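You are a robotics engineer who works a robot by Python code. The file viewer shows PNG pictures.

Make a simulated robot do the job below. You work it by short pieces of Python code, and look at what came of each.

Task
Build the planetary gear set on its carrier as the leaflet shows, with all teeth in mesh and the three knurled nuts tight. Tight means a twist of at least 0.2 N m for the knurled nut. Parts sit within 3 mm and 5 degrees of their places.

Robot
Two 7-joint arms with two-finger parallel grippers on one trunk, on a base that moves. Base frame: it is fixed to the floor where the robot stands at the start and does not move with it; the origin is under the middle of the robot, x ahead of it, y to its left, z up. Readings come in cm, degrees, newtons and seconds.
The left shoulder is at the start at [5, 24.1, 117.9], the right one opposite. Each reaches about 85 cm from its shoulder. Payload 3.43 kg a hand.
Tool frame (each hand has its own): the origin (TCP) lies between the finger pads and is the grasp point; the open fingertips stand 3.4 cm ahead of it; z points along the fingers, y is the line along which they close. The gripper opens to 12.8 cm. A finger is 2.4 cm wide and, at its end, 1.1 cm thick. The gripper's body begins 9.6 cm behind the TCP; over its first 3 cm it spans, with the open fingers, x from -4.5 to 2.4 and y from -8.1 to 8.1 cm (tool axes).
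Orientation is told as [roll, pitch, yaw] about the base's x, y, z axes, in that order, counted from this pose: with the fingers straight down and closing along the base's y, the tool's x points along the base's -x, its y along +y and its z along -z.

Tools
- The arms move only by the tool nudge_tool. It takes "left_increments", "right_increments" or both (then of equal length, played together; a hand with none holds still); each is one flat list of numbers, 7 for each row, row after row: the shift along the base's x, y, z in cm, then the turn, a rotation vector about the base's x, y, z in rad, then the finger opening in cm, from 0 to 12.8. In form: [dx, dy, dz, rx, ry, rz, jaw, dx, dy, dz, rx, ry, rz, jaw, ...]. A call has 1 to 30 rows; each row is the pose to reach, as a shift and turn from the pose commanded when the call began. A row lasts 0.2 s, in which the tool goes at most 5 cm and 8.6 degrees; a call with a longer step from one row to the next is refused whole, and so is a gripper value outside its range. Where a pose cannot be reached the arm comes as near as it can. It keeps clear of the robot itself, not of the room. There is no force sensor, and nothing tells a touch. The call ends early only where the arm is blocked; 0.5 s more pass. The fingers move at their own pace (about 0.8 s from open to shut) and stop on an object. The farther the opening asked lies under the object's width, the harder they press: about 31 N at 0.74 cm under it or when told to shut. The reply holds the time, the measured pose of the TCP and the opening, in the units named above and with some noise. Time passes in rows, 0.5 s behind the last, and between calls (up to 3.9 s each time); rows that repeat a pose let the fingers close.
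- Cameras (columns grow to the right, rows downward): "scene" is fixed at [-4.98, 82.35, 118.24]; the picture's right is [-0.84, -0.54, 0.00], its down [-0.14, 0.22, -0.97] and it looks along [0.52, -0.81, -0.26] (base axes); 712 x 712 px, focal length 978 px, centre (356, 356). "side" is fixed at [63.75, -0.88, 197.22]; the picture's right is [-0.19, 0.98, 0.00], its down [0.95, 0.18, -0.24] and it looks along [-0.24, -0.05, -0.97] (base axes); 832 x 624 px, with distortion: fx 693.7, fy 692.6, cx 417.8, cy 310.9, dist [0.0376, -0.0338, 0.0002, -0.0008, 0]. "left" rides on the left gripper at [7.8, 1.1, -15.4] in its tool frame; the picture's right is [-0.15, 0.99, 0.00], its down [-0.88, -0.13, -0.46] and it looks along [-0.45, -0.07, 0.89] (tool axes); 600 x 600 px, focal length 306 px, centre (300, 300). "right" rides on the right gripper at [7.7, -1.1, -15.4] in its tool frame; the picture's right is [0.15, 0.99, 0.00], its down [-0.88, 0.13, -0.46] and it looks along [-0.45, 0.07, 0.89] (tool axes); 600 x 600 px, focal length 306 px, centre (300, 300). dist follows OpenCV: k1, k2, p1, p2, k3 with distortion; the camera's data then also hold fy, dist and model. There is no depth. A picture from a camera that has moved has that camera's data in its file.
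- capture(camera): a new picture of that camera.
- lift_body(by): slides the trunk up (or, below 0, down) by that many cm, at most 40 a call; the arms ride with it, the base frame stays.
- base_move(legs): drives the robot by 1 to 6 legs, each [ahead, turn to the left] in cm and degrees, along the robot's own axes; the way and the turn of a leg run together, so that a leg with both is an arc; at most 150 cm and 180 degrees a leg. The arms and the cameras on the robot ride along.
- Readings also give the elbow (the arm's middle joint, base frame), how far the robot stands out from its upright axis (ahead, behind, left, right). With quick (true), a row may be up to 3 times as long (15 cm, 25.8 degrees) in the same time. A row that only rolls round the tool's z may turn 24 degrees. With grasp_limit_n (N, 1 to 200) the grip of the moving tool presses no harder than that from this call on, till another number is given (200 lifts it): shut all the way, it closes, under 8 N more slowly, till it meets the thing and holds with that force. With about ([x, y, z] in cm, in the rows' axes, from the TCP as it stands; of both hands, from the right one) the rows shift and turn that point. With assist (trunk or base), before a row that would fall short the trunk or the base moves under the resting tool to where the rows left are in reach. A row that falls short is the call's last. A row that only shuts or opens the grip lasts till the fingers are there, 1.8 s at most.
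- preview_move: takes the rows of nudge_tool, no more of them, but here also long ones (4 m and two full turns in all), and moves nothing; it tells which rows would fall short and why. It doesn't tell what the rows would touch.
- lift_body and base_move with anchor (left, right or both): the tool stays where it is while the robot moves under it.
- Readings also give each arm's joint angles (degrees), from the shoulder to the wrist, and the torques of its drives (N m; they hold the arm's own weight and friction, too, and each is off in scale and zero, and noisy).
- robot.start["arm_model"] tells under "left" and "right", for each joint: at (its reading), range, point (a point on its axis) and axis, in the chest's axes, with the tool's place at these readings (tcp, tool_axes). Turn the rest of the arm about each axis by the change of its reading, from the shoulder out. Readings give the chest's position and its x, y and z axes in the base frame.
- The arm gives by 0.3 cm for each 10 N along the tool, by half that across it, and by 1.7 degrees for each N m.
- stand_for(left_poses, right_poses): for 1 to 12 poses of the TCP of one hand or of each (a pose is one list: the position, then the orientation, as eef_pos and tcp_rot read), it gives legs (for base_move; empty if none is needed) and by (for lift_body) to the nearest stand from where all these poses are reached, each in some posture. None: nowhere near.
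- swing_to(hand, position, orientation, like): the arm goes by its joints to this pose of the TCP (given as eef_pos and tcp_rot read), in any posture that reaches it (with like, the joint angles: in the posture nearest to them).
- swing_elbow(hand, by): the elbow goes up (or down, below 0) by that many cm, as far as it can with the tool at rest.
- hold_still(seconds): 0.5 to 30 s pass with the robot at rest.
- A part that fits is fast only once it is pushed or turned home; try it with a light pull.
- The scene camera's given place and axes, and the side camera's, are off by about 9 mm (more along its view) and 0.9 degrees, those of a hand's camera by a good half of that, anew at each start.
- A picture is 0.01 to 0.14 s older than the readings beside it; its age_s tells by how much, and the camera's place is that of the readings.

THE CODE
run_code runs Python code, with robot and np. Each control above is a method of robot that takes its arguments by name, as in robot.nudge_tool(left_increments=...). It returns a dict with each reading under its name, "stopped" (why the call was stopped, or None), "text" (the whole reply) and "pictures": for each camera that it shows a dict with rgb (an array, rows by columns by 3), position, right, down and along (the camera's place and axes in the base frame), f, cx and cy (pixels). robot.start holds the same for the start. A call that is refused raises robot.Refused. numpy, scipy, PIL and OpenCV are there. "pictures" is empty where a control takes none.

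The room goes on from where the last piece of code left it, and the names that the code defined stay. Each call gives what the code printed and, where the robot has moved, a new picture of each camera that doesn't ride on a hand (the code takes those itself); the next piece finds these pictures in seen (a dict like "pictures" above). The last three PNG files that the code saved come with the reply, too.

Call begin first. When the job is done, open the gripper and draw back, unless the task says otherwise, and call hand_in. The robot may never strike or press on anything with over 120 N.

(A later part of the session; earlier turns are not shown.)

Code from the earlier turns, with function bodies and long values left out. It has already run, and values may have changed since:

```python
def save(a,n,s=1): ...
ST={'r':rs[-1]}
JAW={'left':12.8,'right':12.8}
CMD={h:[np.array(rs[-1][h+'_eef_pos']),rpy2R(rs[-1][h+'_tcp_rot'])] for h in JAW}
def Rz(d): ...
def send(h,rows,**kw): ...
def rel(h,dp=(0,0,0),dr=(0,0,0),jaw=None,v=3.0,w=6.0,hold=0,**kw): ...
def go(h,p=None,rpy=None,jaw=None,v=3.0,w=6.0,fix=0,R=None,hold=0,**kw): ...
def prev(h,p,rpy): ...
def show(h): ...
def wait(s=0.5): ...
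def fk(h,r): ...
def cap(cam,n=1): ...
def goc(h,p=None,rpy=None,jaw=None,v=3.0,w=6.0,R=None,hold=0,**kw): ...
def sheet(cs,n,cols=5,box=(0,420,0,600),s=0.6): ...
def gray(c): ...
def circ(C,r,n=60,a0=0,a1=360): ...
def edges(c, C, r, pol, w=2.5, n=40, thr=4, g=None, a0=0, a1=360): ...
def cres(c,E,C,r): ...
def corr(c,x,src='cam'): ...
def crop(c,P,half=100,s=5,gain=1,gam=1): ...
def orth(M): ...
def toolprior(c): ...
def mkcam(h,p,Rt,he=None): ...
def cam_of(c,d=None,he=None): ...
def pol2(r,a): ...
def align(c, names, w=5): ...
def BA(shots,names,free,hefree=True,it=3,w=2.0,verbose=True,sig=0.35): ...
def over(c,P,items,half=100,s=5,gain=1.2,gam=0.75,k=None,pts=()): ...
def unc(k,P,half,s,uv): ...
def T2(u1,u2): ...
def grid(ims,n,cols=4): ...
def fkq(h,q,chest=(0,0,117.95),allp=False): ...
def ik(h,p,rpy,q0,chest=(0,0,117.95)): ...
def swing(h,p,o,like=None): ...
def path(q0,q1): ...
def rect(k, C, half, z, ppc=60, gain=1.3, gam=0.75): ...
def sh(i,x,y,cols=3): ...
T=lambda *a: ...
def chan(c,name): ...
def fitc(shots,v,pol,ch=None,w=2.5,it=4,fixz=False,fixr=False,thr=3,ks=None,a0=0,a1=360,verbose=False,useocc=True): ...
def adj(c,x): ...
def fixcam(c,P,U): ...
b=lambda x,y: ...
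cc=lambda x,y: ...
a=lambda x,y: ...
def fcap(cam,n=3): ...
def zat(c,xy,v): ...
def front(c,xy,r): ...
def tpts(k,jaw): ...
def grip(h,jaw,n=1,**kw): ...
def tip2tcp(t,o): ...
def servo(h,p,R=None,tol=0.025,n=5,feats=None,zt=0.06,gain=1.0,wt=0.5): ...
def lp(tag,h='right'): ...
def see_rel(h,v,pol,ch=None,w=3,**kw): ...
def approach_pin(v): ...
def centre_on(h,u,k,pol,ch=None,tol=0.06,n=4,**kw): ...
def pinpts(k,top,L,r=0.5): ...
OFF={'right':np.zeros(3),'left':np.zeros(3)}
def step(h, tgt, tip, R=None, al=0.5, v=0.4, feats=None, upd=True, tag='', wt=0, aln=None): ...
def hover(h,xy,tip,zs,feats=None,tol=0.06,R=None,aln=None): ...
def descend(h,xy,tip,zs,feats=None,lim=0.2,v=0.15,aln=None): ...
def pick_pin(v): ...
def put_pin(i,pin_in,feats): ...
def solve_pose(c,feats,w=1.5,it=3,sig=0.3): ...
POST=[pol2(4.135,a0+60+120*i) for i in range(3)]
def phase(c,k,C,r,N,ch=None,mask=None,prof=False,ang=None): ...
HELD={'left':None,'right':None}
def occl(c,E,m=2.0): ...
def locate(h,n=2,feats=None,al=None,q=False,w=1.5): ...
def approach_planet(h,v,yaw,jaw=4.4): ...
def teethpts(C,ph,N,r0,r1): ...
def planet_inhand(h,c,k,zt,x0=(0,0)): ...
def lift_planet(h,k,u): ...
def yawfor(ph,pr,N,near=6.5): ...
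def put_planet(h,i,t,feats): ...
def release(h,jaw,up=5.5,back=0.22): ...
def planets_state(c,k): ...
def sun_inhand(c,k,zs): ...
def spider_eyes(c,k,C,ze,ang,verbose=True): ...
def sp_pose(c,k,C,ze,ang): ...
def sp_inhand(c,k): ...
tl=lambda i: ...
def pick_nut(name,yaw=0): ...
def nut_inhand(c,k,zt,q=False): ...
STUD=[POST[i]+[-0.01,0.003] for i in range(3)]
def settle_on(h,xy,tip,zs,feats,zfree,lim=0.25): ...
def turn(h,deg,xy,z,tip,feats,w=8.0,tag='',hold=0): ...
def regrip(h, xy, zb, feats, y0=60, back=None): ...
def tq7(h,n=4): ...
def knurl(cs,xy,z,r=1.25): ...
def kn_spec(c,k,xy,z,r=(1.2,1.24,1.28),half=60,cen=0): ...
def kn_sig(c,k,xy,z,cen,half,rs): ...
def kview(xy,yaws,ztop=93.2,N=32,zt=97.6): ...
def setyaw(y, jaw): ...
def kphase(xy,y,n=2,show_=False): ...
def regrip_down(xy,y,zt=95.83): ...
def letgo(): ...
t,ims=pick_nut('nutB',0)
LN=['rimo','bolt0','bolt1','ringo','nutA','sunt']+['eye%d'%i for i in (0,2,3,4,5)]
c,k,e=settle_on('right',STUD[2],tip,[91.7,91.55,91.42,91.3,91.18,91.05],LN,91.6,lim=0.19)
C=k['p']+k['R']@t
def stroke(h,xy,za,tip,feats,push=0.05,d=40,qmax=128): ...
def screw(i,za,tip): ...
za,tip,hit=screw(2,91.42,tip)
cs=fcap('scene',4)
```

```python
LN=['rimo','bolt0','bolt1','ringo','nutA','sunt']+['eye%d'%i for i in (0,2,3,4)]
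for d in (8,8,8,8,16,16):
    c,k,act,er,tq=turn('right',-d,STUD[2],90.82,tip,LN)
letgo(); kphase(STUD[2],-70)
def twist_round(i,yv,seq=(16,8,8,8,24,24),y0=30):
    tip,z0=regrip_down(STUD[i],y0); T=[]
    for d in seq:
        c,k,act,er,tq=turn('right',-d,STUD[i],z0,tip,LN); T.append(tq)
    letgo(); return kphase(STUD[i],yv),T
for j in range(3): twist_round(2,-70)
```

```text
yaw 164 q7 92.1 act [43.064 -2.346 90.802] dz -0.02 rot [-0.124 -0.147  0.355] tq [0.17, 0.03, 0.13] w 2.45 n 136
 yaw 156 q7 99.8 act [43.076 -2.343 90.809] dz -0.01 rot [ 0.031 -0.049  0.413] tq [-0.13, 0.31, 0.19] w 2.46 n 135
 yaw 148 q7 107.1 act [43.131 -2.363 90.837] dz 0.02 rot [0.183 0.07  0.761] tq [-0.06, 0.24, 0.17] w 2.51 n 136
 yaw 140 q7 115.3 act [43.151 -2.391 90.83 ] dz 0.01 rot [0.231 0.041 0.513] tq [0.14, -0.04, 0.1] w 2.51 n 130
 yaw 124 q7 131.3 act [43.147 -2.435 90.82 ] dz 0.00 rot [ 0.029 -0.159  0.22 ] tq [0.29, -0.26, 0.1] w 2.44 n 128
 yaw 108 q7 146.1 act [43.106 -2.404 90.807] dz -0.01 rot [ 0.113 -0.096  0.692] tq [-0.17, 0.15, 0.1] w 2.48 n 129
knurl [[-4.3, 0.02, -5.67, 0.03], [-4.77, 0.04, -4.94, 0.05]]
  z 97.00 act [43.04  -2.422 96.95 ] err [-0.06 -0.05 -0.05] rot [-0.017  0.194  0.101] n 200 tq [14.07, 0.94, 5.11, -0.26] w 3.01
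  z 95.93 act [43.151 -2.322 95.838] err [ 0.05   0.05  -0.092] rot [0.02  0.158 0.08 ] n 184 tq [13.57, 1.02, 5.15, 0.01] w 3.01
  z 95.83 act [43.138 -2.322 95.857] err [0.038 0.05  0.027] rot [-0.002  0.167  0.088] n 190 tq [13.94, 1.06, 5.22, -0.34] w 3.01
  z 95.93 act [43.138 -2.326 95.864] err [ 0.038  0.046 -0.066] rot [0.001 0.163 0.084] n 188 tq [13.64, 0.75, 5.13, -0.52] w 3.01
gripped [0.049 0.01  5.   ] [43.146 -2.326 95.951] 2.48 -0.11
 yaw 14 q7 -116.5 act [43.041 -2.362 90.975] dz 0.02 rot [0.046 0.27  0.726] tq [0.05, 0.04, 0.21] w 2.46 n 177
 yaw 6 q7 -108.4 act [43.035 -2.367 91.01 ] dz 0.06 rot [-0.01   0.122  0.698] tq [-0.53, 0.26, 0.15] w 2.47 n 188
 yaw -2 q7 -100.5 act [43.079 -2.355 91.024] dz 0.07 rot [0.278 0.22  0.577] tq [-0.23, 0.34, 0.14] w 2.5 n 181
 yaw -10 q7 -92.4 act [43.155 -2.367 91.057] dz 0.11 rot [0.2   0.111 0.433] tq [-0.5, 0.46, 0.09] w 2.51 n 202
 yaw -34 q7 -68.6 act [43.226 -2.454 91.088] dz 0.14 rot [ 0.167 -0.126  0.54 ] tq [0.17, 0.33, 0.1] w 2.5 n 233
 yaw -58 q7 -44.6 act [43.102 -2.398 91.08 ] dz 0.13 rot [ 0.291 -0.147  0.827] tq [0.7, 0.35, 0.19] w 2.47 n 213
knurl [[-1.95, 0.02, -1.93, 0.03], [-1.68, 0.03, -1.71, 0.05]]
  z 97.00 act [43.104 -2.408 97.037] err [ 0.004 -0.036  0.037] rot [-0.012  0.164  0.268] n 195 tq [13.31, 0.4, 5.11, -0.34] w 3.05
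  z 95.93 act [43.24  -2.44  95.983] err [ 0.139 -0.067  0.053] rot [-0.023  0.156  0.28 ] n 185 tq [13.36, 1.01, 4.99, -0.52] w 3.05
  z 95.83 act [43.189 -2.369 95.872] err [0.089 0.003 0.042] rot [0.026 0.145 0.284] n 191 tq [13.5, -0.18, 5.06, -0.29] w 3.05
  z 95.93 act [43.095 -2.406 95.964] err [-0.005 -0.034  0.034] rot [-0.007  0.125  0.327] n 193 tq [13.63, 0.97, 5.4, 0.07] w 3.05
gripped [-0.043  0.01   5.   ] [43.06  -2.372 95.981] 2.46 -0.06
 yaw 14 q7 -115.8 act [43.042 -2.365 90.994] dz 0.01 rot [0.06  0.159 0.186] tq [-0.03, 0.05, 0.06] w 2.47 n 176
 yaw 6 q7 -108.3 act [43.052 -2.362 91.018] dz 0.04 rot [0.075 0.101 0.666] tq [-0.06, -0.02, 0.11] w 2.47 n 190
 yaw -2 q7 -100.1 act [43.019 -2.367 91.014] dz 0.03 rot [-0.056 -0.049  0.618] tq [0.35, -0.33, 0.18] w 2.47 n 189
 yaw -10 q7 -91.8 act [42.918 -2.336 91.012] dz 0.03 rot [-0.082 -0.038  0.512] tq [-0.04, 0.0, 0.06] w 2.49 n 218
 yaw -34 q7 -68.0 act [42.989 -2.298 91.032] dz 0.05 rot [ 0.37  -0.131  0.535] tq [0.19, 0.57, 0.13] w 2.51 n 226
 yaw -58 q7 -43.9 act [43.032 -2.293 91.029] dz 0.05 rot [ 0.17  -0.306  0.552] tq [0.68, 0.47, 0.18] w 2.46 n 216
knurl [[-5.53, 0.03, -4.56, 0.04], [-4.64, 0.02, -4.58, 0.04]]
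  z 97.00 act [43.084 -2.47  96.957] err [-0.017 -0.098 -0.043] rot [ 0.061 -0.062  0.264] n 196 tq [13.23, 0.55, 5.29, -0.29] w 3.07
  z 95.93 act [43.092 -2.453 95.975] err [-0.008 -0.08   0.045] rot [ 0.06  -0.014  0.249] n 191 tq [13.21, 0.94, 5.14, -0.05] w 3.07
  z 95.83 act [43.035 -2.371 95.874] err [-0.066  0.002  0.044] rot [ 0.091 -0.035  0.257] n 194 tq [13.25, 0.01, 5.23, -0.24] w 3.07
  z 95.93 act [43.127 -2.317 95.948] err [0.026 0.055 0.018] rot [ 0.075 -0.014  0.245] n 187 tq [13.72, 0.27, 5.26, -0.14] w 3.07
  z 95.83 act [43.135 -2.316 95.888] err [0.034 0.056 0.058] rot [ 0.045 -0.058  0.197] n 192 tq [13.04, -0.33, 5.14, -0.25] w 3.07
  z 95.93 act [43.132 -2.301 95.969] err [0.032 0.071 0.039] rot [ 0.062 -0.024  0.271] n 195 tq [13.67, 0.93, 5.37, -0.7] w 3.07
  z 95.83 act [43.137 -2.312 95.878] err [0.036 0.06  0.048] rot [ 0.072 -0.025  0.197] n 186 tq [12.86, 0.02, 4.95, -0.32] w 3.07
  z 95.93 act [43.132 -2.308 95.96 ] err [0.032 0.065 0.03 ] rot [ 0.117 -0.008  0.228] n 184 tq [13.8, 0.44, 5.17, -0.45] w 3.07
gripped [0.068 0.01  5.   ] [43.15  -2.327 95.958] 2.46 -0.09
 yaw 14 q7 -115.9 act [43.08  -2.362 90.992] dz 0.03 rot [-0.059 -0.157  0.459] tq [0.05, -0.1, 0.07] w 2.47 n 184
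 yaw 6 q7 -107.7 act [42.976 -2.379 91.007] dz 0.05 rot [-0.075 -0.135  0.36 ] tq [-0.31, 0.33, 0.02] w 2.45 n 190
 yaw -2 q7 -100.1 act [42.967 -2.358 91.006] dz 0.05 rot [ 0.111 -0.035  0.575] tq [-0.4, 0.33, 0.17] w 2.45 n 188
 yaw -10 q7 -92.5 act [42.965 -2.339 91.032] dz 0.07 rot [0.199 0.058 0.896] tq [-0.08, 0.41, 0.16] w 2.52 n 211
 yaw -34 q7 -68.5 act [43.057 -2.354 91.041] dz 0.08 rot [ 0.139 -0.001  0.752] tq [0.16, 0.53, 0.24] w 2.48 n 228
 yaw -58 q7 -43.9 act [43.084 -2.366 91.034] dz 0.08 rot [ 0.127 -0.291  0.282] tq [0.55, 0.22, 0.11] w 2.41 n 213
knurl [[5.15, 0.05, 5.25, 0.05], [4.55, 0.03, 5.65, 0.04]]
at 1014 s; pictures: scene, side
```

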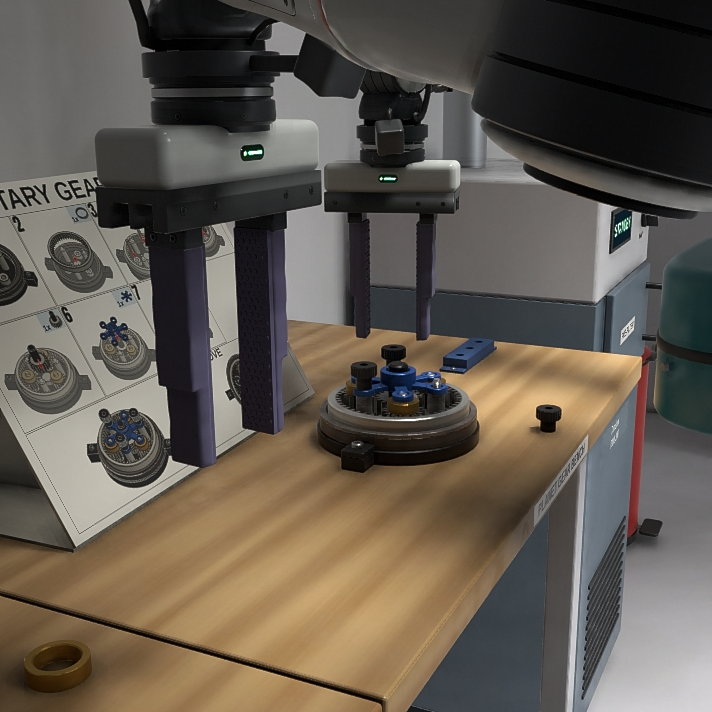

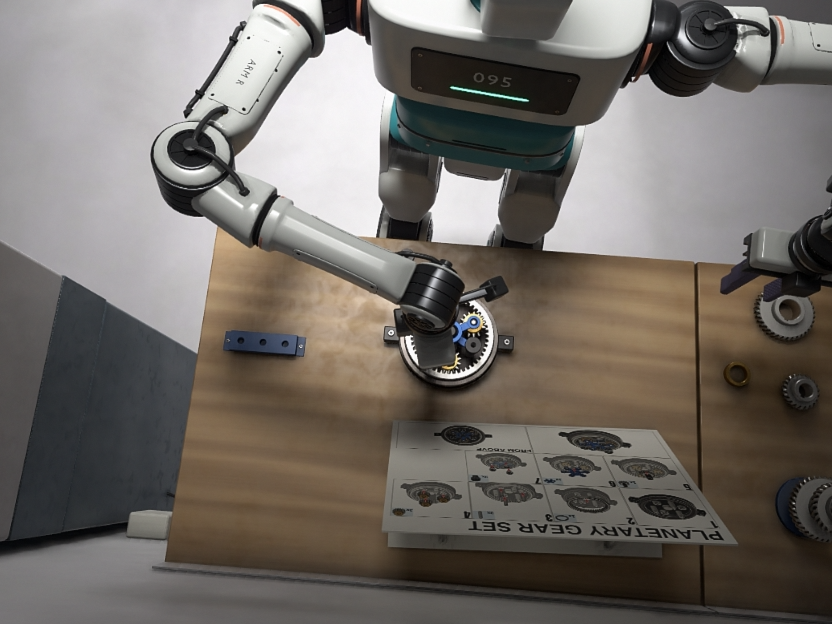

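```python
goc('right',np.r_[STUD[2],99.3],v=1); setyaw(0,JAW['right']); goc('right',[34,-9,99.3],v=2.5)
print(prev('right',[28.3,-8.4,90],[0,0,0]))
t,ims=pick_nut('nutA',0); show('right')
LN=['rimo','bolt0','bolt1','ringo','sunt']+['eye%d'%i for i in (0,2,3,4)]
goc('right',[33,-5,99.3],[0,0,30],v=2.5); goc('right',np.r_[POST[1],99.0],[0,0,62],v=2); wait(0.5); show('right')
c,k=locate('right',feats=LN); t2,im=nut_inhand(c,k,t[2])
tip=t+[0.045,-0.01,2.41]
c,k,e=hover('right',STUD[1],tip,[92.7,92.3,92.05,91.85],LN,tol=0.06)
c,k,e=settle_on('right',STUD[1],tip,[91.7,91.55,91.42,91.3,91.18,91.05],LN,91.6,lim=0.19)
cs=fcap('scene',4); C=k['p']+k['R']@t
grid(ims+[over(c,C,[np.r_[C,0.38]],40,7,1.6),over(cs,C-[0,0,2],[np.r_[C-[0,0,2.4],0.8],np.r_[POST[1],91.6,0.3]],28,10,1.5)],'a.png',2)
```

```text
every row is in reach
hover [-0.04  -0.052 -4.365] [0.053 0.066 0.   ]
down [-0.029 -0.017 -2.757] [-0.023  0.055  0.   ] [28.297 -8.365 90.217]
w 2.48
nut in hand [0.042 0.008 2.757] 0.4125348589410686
right [28.17, -8.39, 99.62] [-0.1, -0.2, 0.0] w 2.48 q [102.6, 30.3, -93.6, 132.5, -80.1, 84.7, -78.6] elb [32.21, -37.88, 125.77] chest [0.06, 0.16, 119.7]
right [36.44, 0.62, 99.02] [0.2, -0.2, 62.1] w 2.48 q [97.0, 13.9, -91.8, 105.7, -83.5, 87.8, -150.5] elb [35.57, -29.83, 123.33] chest [-0.02, -0.0, 119.77]
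loc [36.548  0.515 98.999] [ 0.126 -0.21  62.126] cmd [36.545  0.485 99.   ] n 177 med 0.18 d [ 0.023 -0.024 -0.033]
nut in hand [0.04  0.017 2.757] 0.41065970946807523
 z 92.70 act [36.535  0.434 92.751] err [ 0.001 -0.054  0.051] rot [0.213 0.009 0.056] n 177 tq [12.21, 1.24, 5.18, -0.66] w 2.48
 z 92.30 act [36.611  0.482 92.319] err [ 0.077 -0.006  0.019] rot [ 0.258 -0.001  0.115] n 172 tq [12.78, 0.87, 5.11, -0.32] w 2.48
 z 92.05 act [36.488  0.402 92.067] err [-0.047 -0.086  0.017] rot [0.179 0.01  0.051] n 169 tq [12.86, 0.44, 5.54, -0.45] w 2.48
 z 91.85 act [36.516  0.545 91.836] err [-0.019  0.057 -0.014] rot [0.179 0.007 0.082] n 175 tq [12.83, 1.09, 5.08, -0.31] w 2.48
 z 91.97 act [36.576  0.455 92.025] err [ 0.041 -0.033  0.055] rot [ 0.196 -0.026  0.032] n 168 tq [12.38, -0.08, 5.11, -0.55] w 2.48
 z 91.70 act [36.543  0.645 91.642] err [ 0.009  0.157 -0.058] rot [0.18  0.024 0.064] n 177 tq [12.56, 0.18, 5.1, -0.03] w 2.48
 z 91.55 act [36.563  0.503 91.464] err [ 0.029  0.014 -0.086] rot [-0.077  0.088 -0.039] n 172 tq [13.33, -1.1, 6.27, -0.57] w 2.48
 z 91.42 act [36.565  0.492 91.454] err [0.03  0.004 0.034] rot [-0.102  0.157  0.008] n 166 tq [12.13, 0.55, 5.55, -0.69] w 2.46
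 z 91.30 act [36.561  0.494 91.454] err [0.026 0.006 0.154] rot [-0.038  0.061  0.004] n 166 tq [12.06, 0.29, 4.74, -0.09] w 2.46
 z 91.18 act [36.559  0.495 91.454] err [0.025 0.007 0.274] rot [-0.075  0.024  0.01 ] n 174 tq [11.03, -1.38, 4.47, -0.05] w 2.46
blocked
at 1039 s; pictures: scene, side, a.png
```

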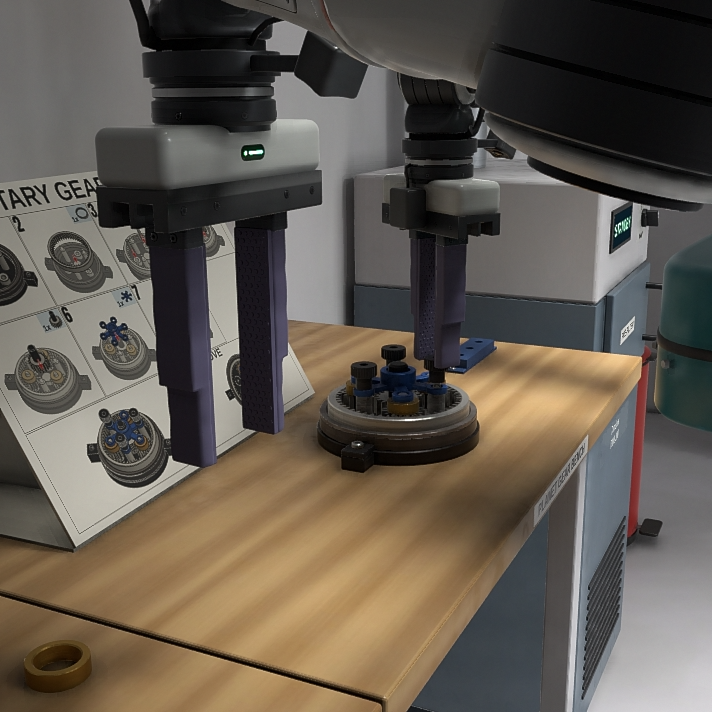

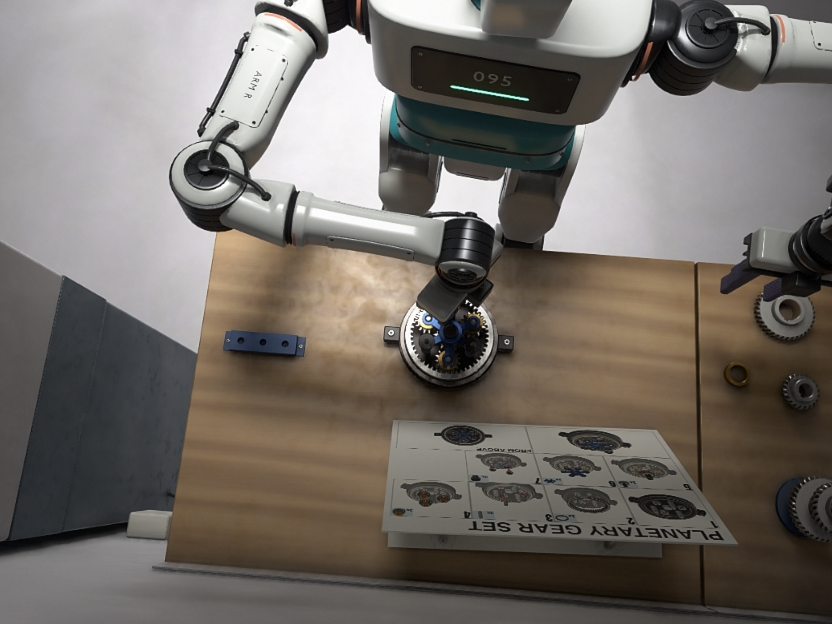

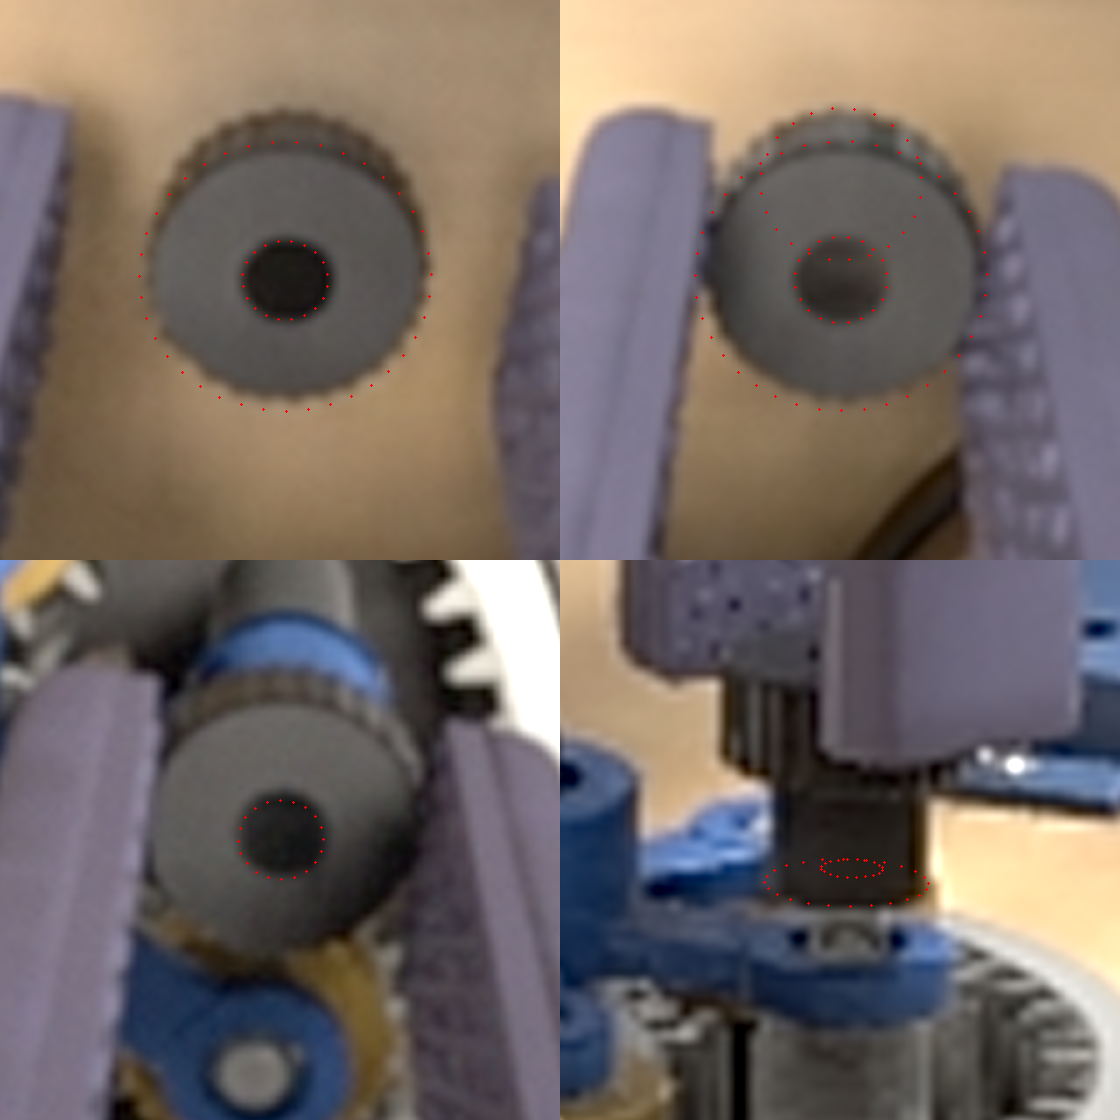

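```python
LN=['rimo','bolt0','bolt1','ringo','sunt']+['eye%d'%i for i in (0,2,4)]
za,tip,hit=screw(1,91.454,tip); show('right')
cs=fcap('scene',4); save(over(cs,np.r_[POST[1],91.8],[],35,10,1.5),'a.png')
```

```text
yaw 22 q7 -110.6 act [36.542  0.497 91.475] dz 0.19 rot [-0.121  0.021  0.067] tq [-0.07, -0.16, -0.02] w 2.46 n 99
 yaw -18 q7 -70.6 act [36.537  0.476 91.447] dz 0.14 rot [-0.054  0.19  -0.079] tq [-0.19, -0.03, 0.0] w 2.46 n 118
 yaw -58 q7 -30.8 act [36.531  0.486 91.404] dz 0.12 rot [-0.009  0.131  0.141] tq [-0.06, -0.19, -0.02] w 2.46 n 148
 yaw -98 q7 9.5 act [36.507  0.489 91.405] dz 0.17 rot [ 0.036  0.009 -0.131] tq [-0.14, -0.13, -0.02] w 2.46 n 129
 yaw -138 q7 49.6 act [36.516  0.518 91.416] dz 0.18 rot [ 0.065 -0.116 -0.109] tq [0.16, -0.25, -0.02] w 2.46 n 146
 yaw -178 q7 89.3 act [36.558  0.515 91.45 ] dz 0.20 rot [ 0.152 -0.268 -0.111] tq [0.58, 0.24, -0.03] w 2.46 n 151
 yaw 142 q7 128.5 act [36.549  0.49  91.39 ] dz 0.11 rot [ 0.066 -0.034  0.107] tq [0.33, 0.06, -0.09] w 2.46 n 155
stroke 91.454 91.39016444864085 False
Traceback (most recent call last):
  File "code81", line 3, in <module>
    za,tip,hit=screw(1,91.454,tip); show('right')
               ~~~~~^^^^^^^^^^^^^^
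  File "code78", line 9, in screw
    assert z0-za>0.08 and not hit
           ^^^^^^^^^^^^^^^^^^^^^^
AssertionError
at 1049 s; pictures: scene, side
```

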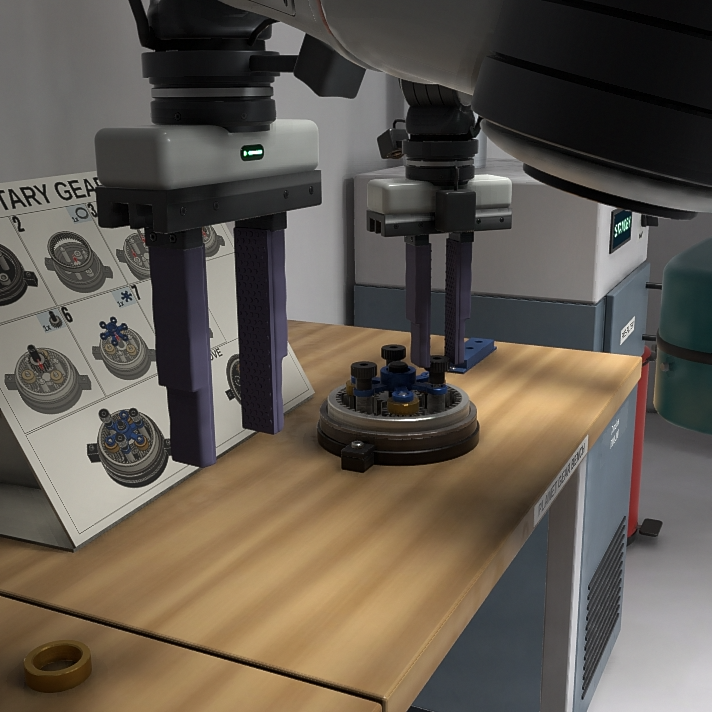

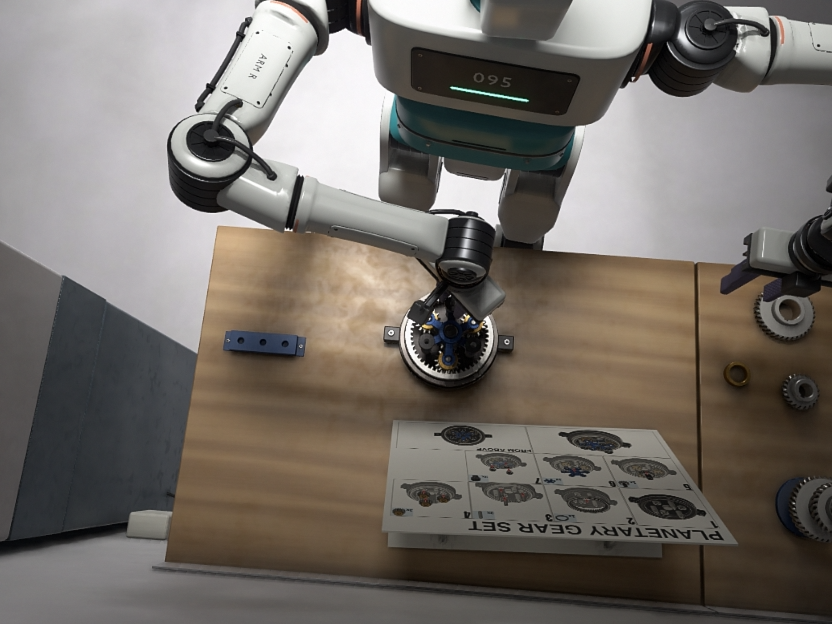

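```python
show('right')
print(tip, CMD['right'], OFF['right'], JAW)
```

```text
right [36.57, 0.49, 96.51] [-0.1, 0.1, 142.1] w 2.46 q [105.2, 12.0, -104.2, 105.9, -78.4, 75.7, 128.5] elb [35.09, -28.76, 127.13] chest [-0.02, 0.01, 119.64]
[ 0.087 -0.002  5.167] [array([36.432,  0.56 , 96.408]), array([[ 0.788, -0.616, -0.   ],
       [-0.616, -0.788, -0.   ],
       [ 0.   , -0.   , -1.   ]])] [ 0.033 -0.02   0.041] {'left': np.float64(5.0), 'right': np.float64(1.6)}
at 1049 s; pictures: none, as the robot has not moved
```

```python
c,k=locate('right',n=5,feats=LN,q=True); print(k['p']+k['R']@tip)
s=fcap('scene',6)
print(s.keys())
```

```text
[36.548  0.489 91.387]
dict_keys(['position', 'right', 'down', 'along', 'f', 'cx', 'cy', 'age_s', 'rgb', 'cam', 'id'])
at 1049 s; pictures: none, as the robot has not moved
```

```python
im1=crop(s,np.r_[STUD[1],91.5],50,8,1.1,0.8)[0]
im2=crop(cam_of(c),np.r_[STUD[1],91.5],50,8,1.1,0.8)[0]
grid([im1,im2],'a.png',2)
```

```text
at 1049 s; pictures: a.png
```

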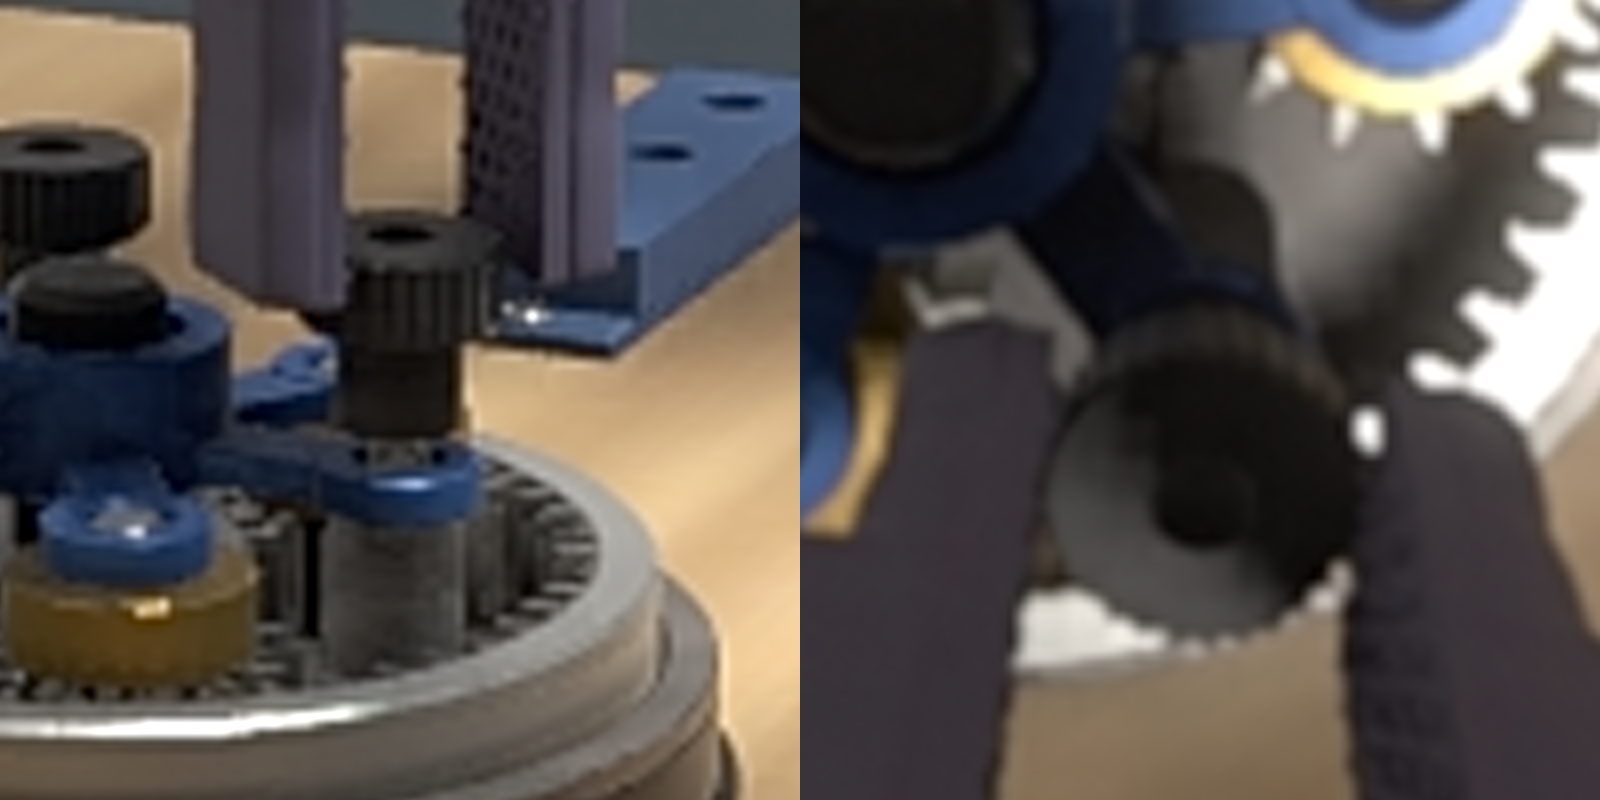

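```python
c,k,act,er,tq=turn('right',-32,STUD[1],91.30,tip,LN)
c,k=locate('right',n=5,feats=LN,q=True); print(k['p']+k['R']@tip)
s0=fcap('scene',6)
c,k,e=step('right',np.r_[STUD[1],91.55],tip,feats=LN,upd=False,v=0.2,wt=0.5)
c,k=locate('right',n=5,feats=LN,q=True); print(k['p']+k['R']@tip)
s1=fcap('scene',6)
im1=crop(s0,np.r_[STUD[1],91.5],40,10,1.1,0.8)[0]
im2=crop(s1,np.r_[STUD[1],91.5],40,10,1.1,0.8)[0]
grid([im1,im2],'a.png',2)
```

```text
yaw 110 q7 160.4 act [36.554  0.505 91.345] dz 0.05 rot [ 0.064  0.007 -0.343] tq [0.67, 0.12, -0.03] w 2.46 n 140
[36.554  0.505 91.349]
 z 91.55 act [36.551  0.502 91.336] err [ 0.016  0.013 -0.214] rot [ 0.055 -0.01  -0.151] n 139 tq [13.48, 2.3, 5.91, -1.51] w 2.46
[36.55   0.501 91.342]
at 1051 s; pictures: scene, side, a.png
```

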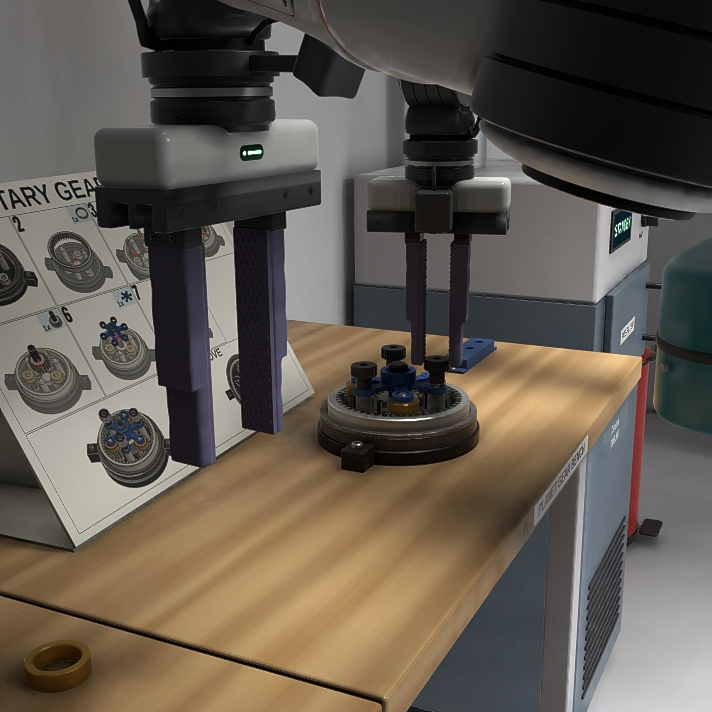

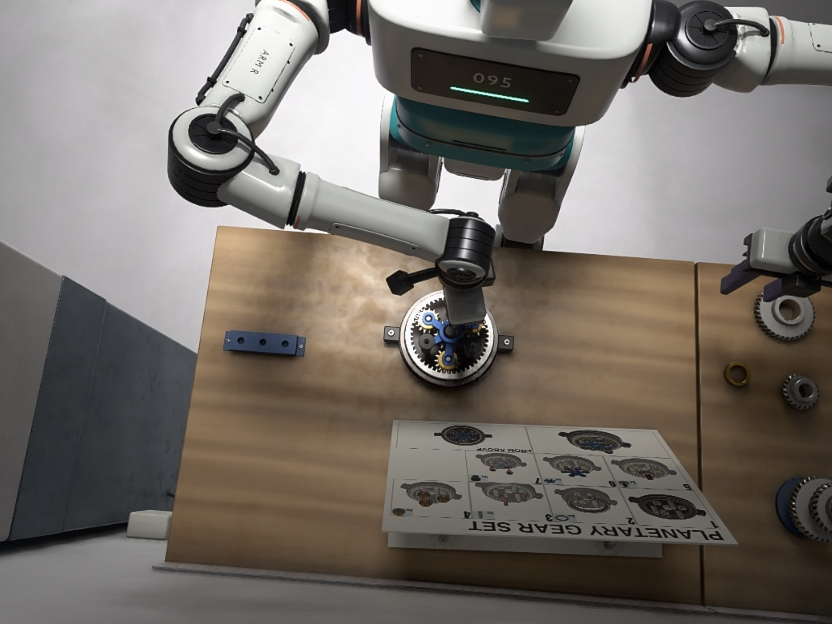

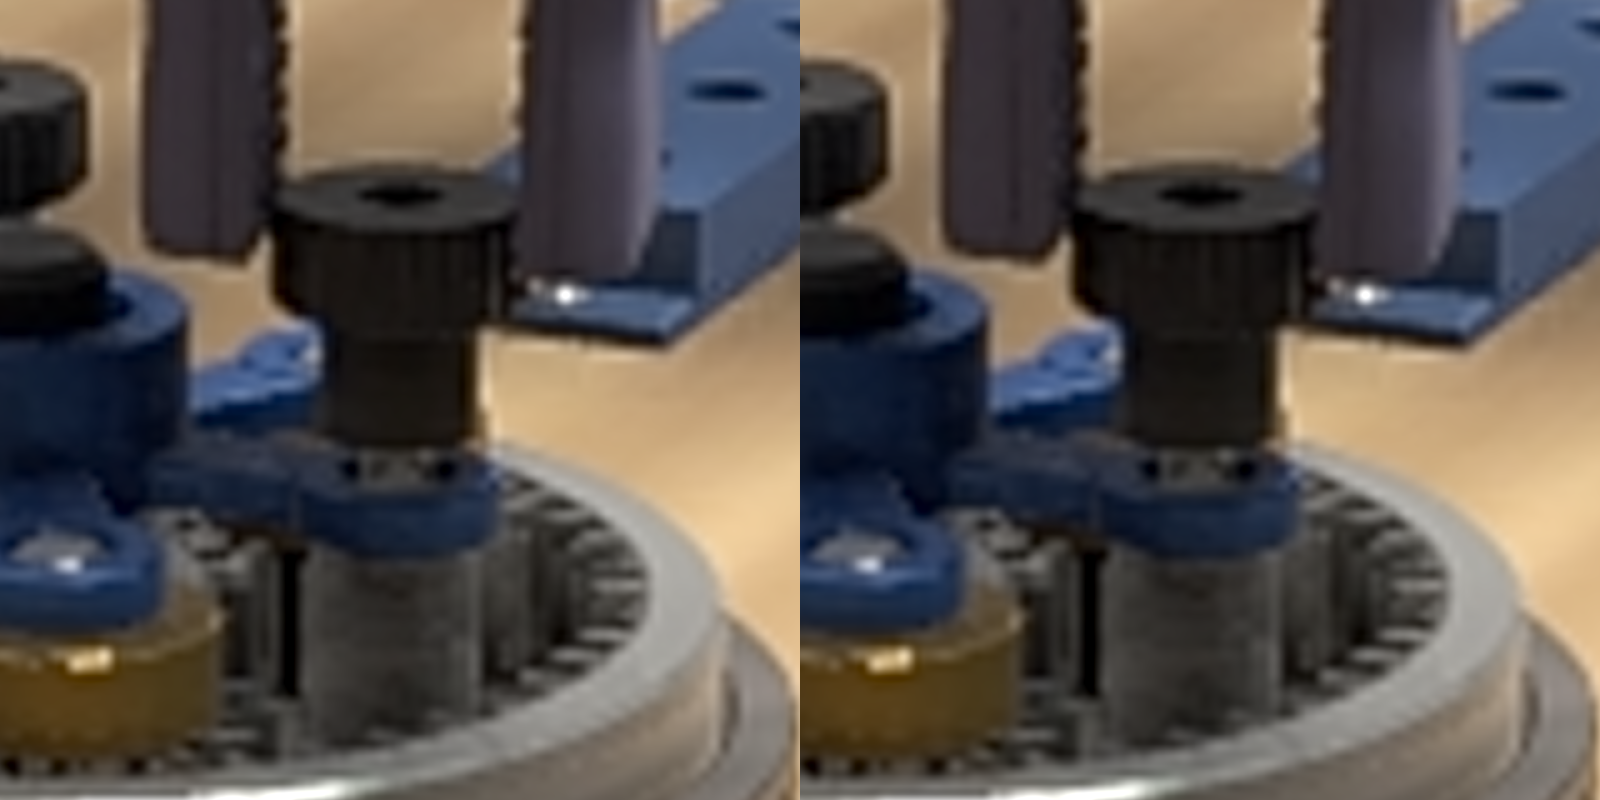

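```python
za=91.345
for j in range(6):
    tip=regrip('right',STUD[1],za,LN); z0=za
    za,hit=stroke('right',STUD[1],za,tip,LN); print('stroke',z0,za,hit)
    if hit or z0-za<0.04: break
s1=fcap('scene',6)
save(crop(s1,np.r_[STUD[1],91.5],60,8,1.1,0.8)[0],'a.png')
```

```text
centre z 91.34 act [36.537  0.563 91.361] err [0.002 0.075 0.016] rot [ 0.204  0.121 -0.158] n 168 tq [12.76, 0.09, 5.31, -0.26] w 2.96
  centre z 91.44 act [36.593  0.486 91.37 ] err [ 0.058 -0.002 -0.075] rot [ 0.176  0.1   -0.146] n 167 tq [12.32, 0.84, 4.93, -0.06] w 2.96
regrip tip [0.019 0.01  5.084] w 2.49 tq -0.05
 yaw 28 q7 -116.7 act [36.52   0.502 91.371] dz 0.09 rot [ 0.011  0.267 -0.215] tq [-0.55, -0.21, -0.06] w 2.49 n 92
 yaw -12 q7 -76.9 act [36.526  0.501 91.302] dz -0.00 rot [0.175 0.152 0.047] tq [-0.45, 0.32, -0.03] w 2.49 n 117
 yaw -52 q7 -36.6 act [36.528  0.511 91.316] dz 0.08 rot [ 0.244  0.013 -0.074] tq [-0.19, -0.01, -0.01] w 2.49 n 126
 yaw -92 q7 3.2 act [36.527  0.501 91.287] dz 0.04 rot [ 0.057 -0.037 -0.027] tq [0.56, 0.3, -0.04] w 2.49 n 128
 yaw -132 q7 43.3 act [36.534  0.515 91.297] dz 0.08 rot [ 0.061 -0.183 -0.096] tq [0.76, 0.42, -0.02] w 2.49 n 150
 yaw -172 q7 83.0 act [36.562  0.505 91.331] dz 0.10 rot [-0.084 -0.187 -0.15 ] tq [0.5, -0.19, -0.05] w 2.49 n 151
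 yaw 148 q7 122.6 act [36.552  0.479 91.277] dz 0.01 rot [-0.009 -0.135 -0.166] tq [0.93, -0.07, -0.03] w 2.49 n 162
 yaw 108 q7 162.3 act [36.543  0.493 91.219] dz 0.01 rot [ 0.023 -0.204 -0.248] tq [0.84, -0.15, -0.03] w 2.49 n 134
stroke 91.345 91.21859070189365 False
  centre z 91.22 act [36.506  0.557 91.214] err [-0.028  0.069 -0.004] rot [-0.014  0.071 -0.044] n 162 tq [12.83, 0.26, 5.18, 0.28] w 3.01
  centre z 91.32 act [36.577  0.479 91.305] err [ 0.043 -0.009 -0.013] rot [-0.     0.053 -0.074] n 170 tq [12.5, 0.93, 5.15, 0.24] w 3.01
regrip tip [0.003 0.01  5.16 ] w 2.45 tq -0.08
 yaw 28 q7 -116.0 act [36.53   0.502 91.244] dz 0.09 rot [ 0.114 -0.183 -0.291] tq [0.15, 0.01, -0.01] w 2.45 n 92
 yaw -12 q7 -75.9 act [36.541  0.494 91.193] dz 0.02 rot [ 0.002 -0.257 -0.169] tq [0.8, 0.36, -0.02] w 2.46 n 122
 yaw -52 q7 -36.3 act [36.542  0.498 91.177] dz 0.05 rot [ 0.033 -0.176 -0.047] tq [0.24, 0.02, -0.08] w 2.46 n 125
 yaw -92 q7 3.2 act [36.534  0.504 91.175] dz 0.07 rot [ 0.148 -0.177  0.123] tq [0.35, 0.54, -0.04] w 2.46 n 133
 yaw -132 q7 43.4 act [36.525  0.515 91.169] dz 0.06 rot [ 0.051 -0.098 -0.281] tq [0.64, 0.25, -0.07] w 2.46 n 152
 yaw -172 q7 83.0 act [36.551  0.515 91.203] dz 0.10 rot [-0.    -0.037 -0.151] tq [0.71, 0.27, -0.01] w 2.46 n 150
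 yaw 148 q7 122.6 act [36.544  0.476 91.151] dz 0.02 rot [-0.034 -0.041 -0.113] tq [0.52, 0.3, -0.01] w 2.46 n 161
 yaw 108 q7 161.8 act [36.537  0.489 91.109] dz 0.03 rot [-0.027  0.036  0.035] tq [0.09, -0.04, -0.05] w 2.46 n 134
stroke 91.21859070189365 91.10926347491532 False
  centre z 91.11 act [36.464  0.423 91.118] err [-0.07  -0.065  0.009] rot [0.093 0.331 0.067] n 159 tq [12.56, 0.74, 5.11, -0.24] w 2.98
  centre z 91.21 act [36.462  0.424 91.225] err [-0.072 -0.064  0.016] rot [0.096 0.316 0.061] n 175 tq [12.45, 0.97, 5.12, -0.45] w 2.98
  centre z 91.11 act [36.469  0.418 91.231] err [-0.066 -0.07   0.122] rot [0.077 0.331 0.084] n 163 tq [12.21, 0.55, 5.21, -0.36] w 2.98
  centre z 91.21 act [36.562  0.477 91.228] err [ 0.027 -0.012  0.019] rot [0.062 0.285 0.046] n 159 tq [12.01, -0.37, 5.19, -0.29] w 2.98
regrip tip [0.001 0.01  5.168] w 2.45 tq -0.03
 yaw 28 q7 -116.0 act [36.526  0.501 91.144] dz 0.10 rot [ 0.061  0.004 -0.11 ] tq [-0.68, -0.29, -0.04] w 2.45 n 90
 yaw -12 q7 -76.3 act [36.533  0.494 91.082] dz 0.01 rot [-0.004  0.327 -0.181] tq [-0.66, -0.35, -0.07] w 2.45 n 117
 yaw -52 q7 -36.4 act [36.532  0.498 91.08 ] dz 0.07 rot [-0.107  0.212 -0.142] tq [-0.72, -0.25, -0.03] w 2.45 n 130
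 yaw -92 q7 3.1 act [36.521  0.485 91.066] dz 0.05 rot [-0.096  0.223  0.186] tq [-0.44, 0.22, -0.06] w 2.45 n 127
 yaw -132 q7 43.5 act [36.53   0.519 91.081] dz 0.08 rot [ 0.13   0.121 -0.183] tq [-0.04, 0.11, -0.04] w 2.45 n 144
 yaw -172 q7 83.0 act [36.56   0.514 91.111] dz 0.10 rot [0.109 0.021 0.082] tq [-0.17, -0.35, -0.01] w 2.45 n 152
 yaw 148 q7 123.1 act [36.556  0.483 91.058] dz 0.02 rot [ 0.067 -0.137 -0.147] tq [-0.13, -0.45, -0.05] w 2.45 n 158
 yaw 108 q7 162.5 act [36.548  0.482 91.004] dz 0.01 rot [-0.217 -0.044  0.021] tq [0.18, -0.28, -0.04] w 2.45 n 130
stroke 91.10926347491532 91.00417240020884 False
  centre z 91.00 act [36.579  0.578 90.876] err [ 0.044  0.09  -0.128] rot [-0.043  0.326 -0.104] n 163 tq [12.64, 0.21, 5.0, 0.08] w 2.95
  centre z 91.10 act [36.638  0.5   90.971] err [ 0.104  0.012 -0.134] rot [-0.055  0.318 -0.125] n 160 tq [12.56, 1.21, 4.97, 0.11] w 2.95
  centre z 91.00 act [36.543  0.445 91.078] err [ 0.008 -0.043  0.074] rot [-0.018  0.308 -0.122] n 168 tq [12.62, 0.82, 5.36, 0.23] w 2.95
regrip tip [-0.045  0.01   5.137] w 2.48 tq -0.03
 yaw 29 q7 -116.2 act [36.532  0.492 91.023] dz 0.09 rot [-0.111 -0.117 -0.341] tq [0.51, -0.33, -0.12] w 2.48 n 93
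 yaw -11 q7 -76.4 act [36.536  0.493 90.978] dz 0.02 rot [-0.133 -0.076 -0.178] tq [0.27, -0.02, -0.05] w 2.48 n 115
 yaw -51 q7 -36.7 act [36.529  0.493 90.977] dz 0.07 rot [-0.192 -0.074 -0.001] tq [0.42, -0.39, -0.06] w 2.48 n 119
 yaw -91 q7 2.8 act [36.53   0.507 90.972] dz 0.06 rot [0.109 0.035 0.204] tq [0.4, 0.01, 0.03] w 2.48 n 136
 yaw -131 q7 42.5 act [36.541  0.518 90.974] dz 0.07 rot [ 0.096 -0.239  0.698] tq [0.77, -0.28, 0.12] w 2.48 n 148
stroke 91.00417240020884 90.97391043308913 True
at 1126 s; pictures: scene, side, a.png
```

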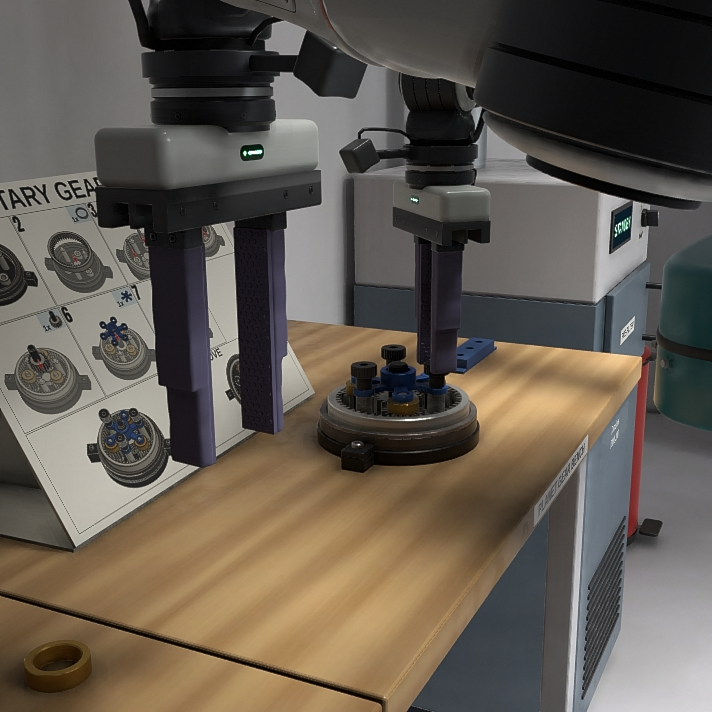

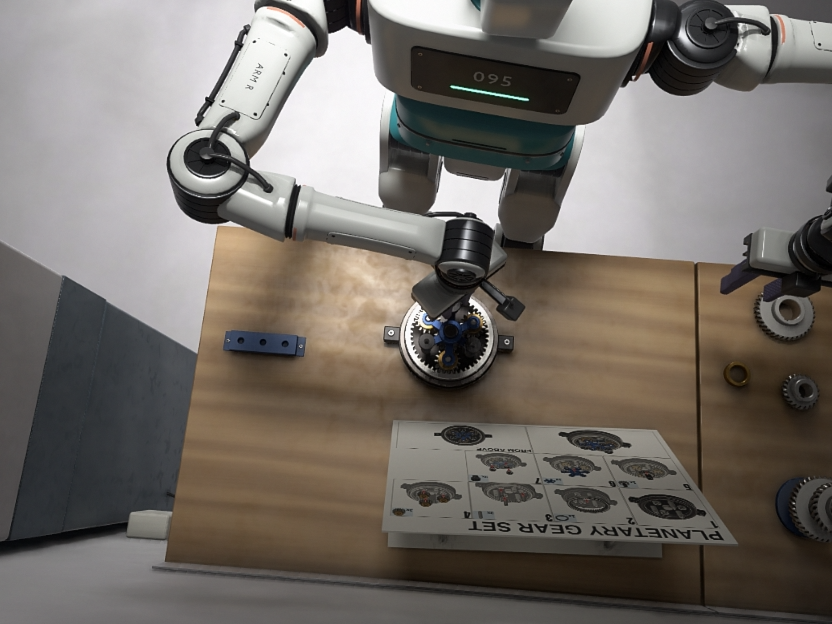

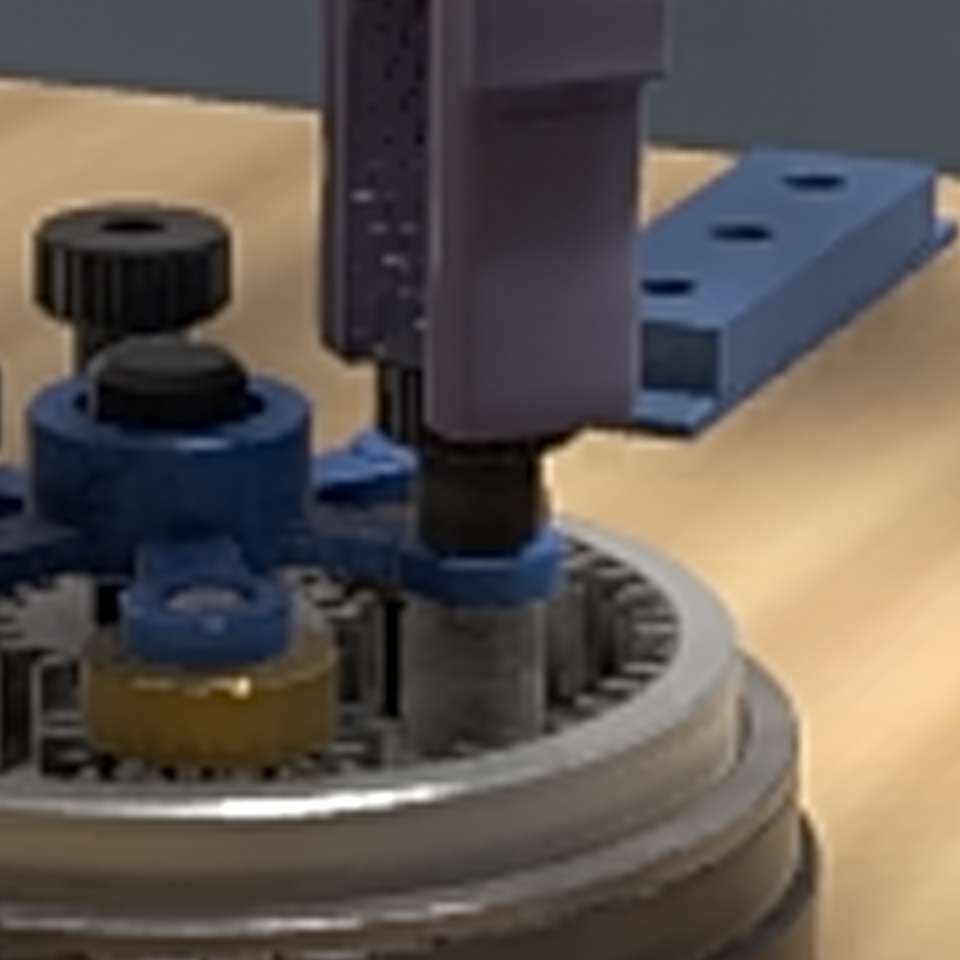

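```python
for d in (8,8,8,8,16,16):
    c,k,act,er,tq=turn('right',-d,STUD[1],90.93,tip,LN)
    if ST['r']['stopped']: break
letgo()
HELD['right']
K1=[kphase(STUD[1],-190)]
o,T=twist_round(1,-190); K1.append(o); print(T)
```

```text
yaw -139 q7 50.7 act [36.545  0.521 90.992] dz 0.06 rot [ 0.022 -0.366  0.504] tq [0.85, -0.14, 0.13] w 2.48 n 138
 yaw -147 q7 58.6 act [36.485  0.466 90.996] dz 0.07 rot [-0.275 -0.331  0.628] tq [0.6, -0.28, 0.1] w 2.48 n 142
 yaw -155 q7 67.0 act [36.519  0.509 90.99 ] dz 0.06 rot [-0.105 -0.397  0.096] tq [0.63, -0.36, 0.0] w 2.44 n 146
 yaw -163 q7 74.4 act [36.51   0.494 91.   ] dz 0.07 rot [-0.067 -0.292  0.529] tq [0.62, -0.45, 0.1] w 2.47 n 153
 yaw -179 q7 90.0 act [36.482  0.5   90.999] dz 0.07 rot [-0.067  0.007  0.64 ] tq [0.25, -0.53, 0.17] w 2.47 n 152
 yaw 165 q7 106.0 act [36.47   0.509 90.991] dz 0.06 rot [-0.2   -0.112  0.757] tq [0.33, -0.22, 0.21] w 2.46 n 160
knurl [[1.61, 0.01, -5.65, 0.06], [-2.66, 0.01, -5.3, 0.06]]
  z 97.00 act [36.518  0.468 97.02 ] err [-0.017 -0.021  0.02 ] rot [-0.087  0.151 -0.029] n 94 tq [12.31, 0.84, 5.04, -0.13] w 3.01
  z 95.93 act [36.485  0.604 95.977] err [-0.049  0.116  0.047] rot [-0.034  0.063  0.017] n 86 tq [12.16, 0.38, 5.2, 0.37] w 3.01
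  z 95.83 act [36.612  0.587 95.868] err [0.078 0.099 0.038] rot [-0.126  0.161  0.078] n 88 tq [12.28, 0.95, 4.97, -0.28] w 3.01
  z 95.93 act [36.535  0.525 95.953] err [0.    0.037 0.023] rot [-0.051  0.129  0.078] n 86 tq [12.49, 0.9, 5.04, 0.11] w 3.01
gripped [0.004 0.01  5.   ] [36.549  0.49  95.968] 2.51 -0.05
 yaw 14 q7 -102.7 act [36.521  0.494 90.95 ] dz -0.02 rot [-0.019  0.053  0.576] tq [0.14, -0.05, 0.21] w 2.46 n 121
 yaw 6 q7 -94.7 act [36.513  0.497 90.931] dz -0.04 rot [-0.044  0.038  0.676] tq [0.1, -0.1, 0.25] w 2.45 n 129
 yaw -2 q7 -87.0 act [36.512  0.503 90.925] dz -0.04 rot [0.054 0.053 0.888] tq [-0.11, 0.37, 0.26] w 2.46 n 124
 yaw -10 q7 -78.7 act [36.556  0.501 90.913] dz -0.05 rot [0.318 0.117 0.414] tq [-0.04, 0.41, 0.14] w 2.5 n 120
 yaw -34 q7 -54.6 act [36.504  0.522 90.893] dz -0.07 rot [ 0.272 -0.186  0.841] tq [0.25, 0.49, 0.22] w 2.45 n 89
 yaw -58 q7 -30.7 act [36.56   0.445 90.884] dz -0.08 rot [-0.024  0.289  0.341] tq [0.02, -0.05, 0.08] w 2.44 n 143
knurl [[5.19, 0.02, 1.42, 0.04], [-4.81, 0.0, 0.62, 0.05]]
[0.21, 0.25, 0.26, 0.14, 0.22, 0.08]
at 1155 s; pictures: scene, side
```

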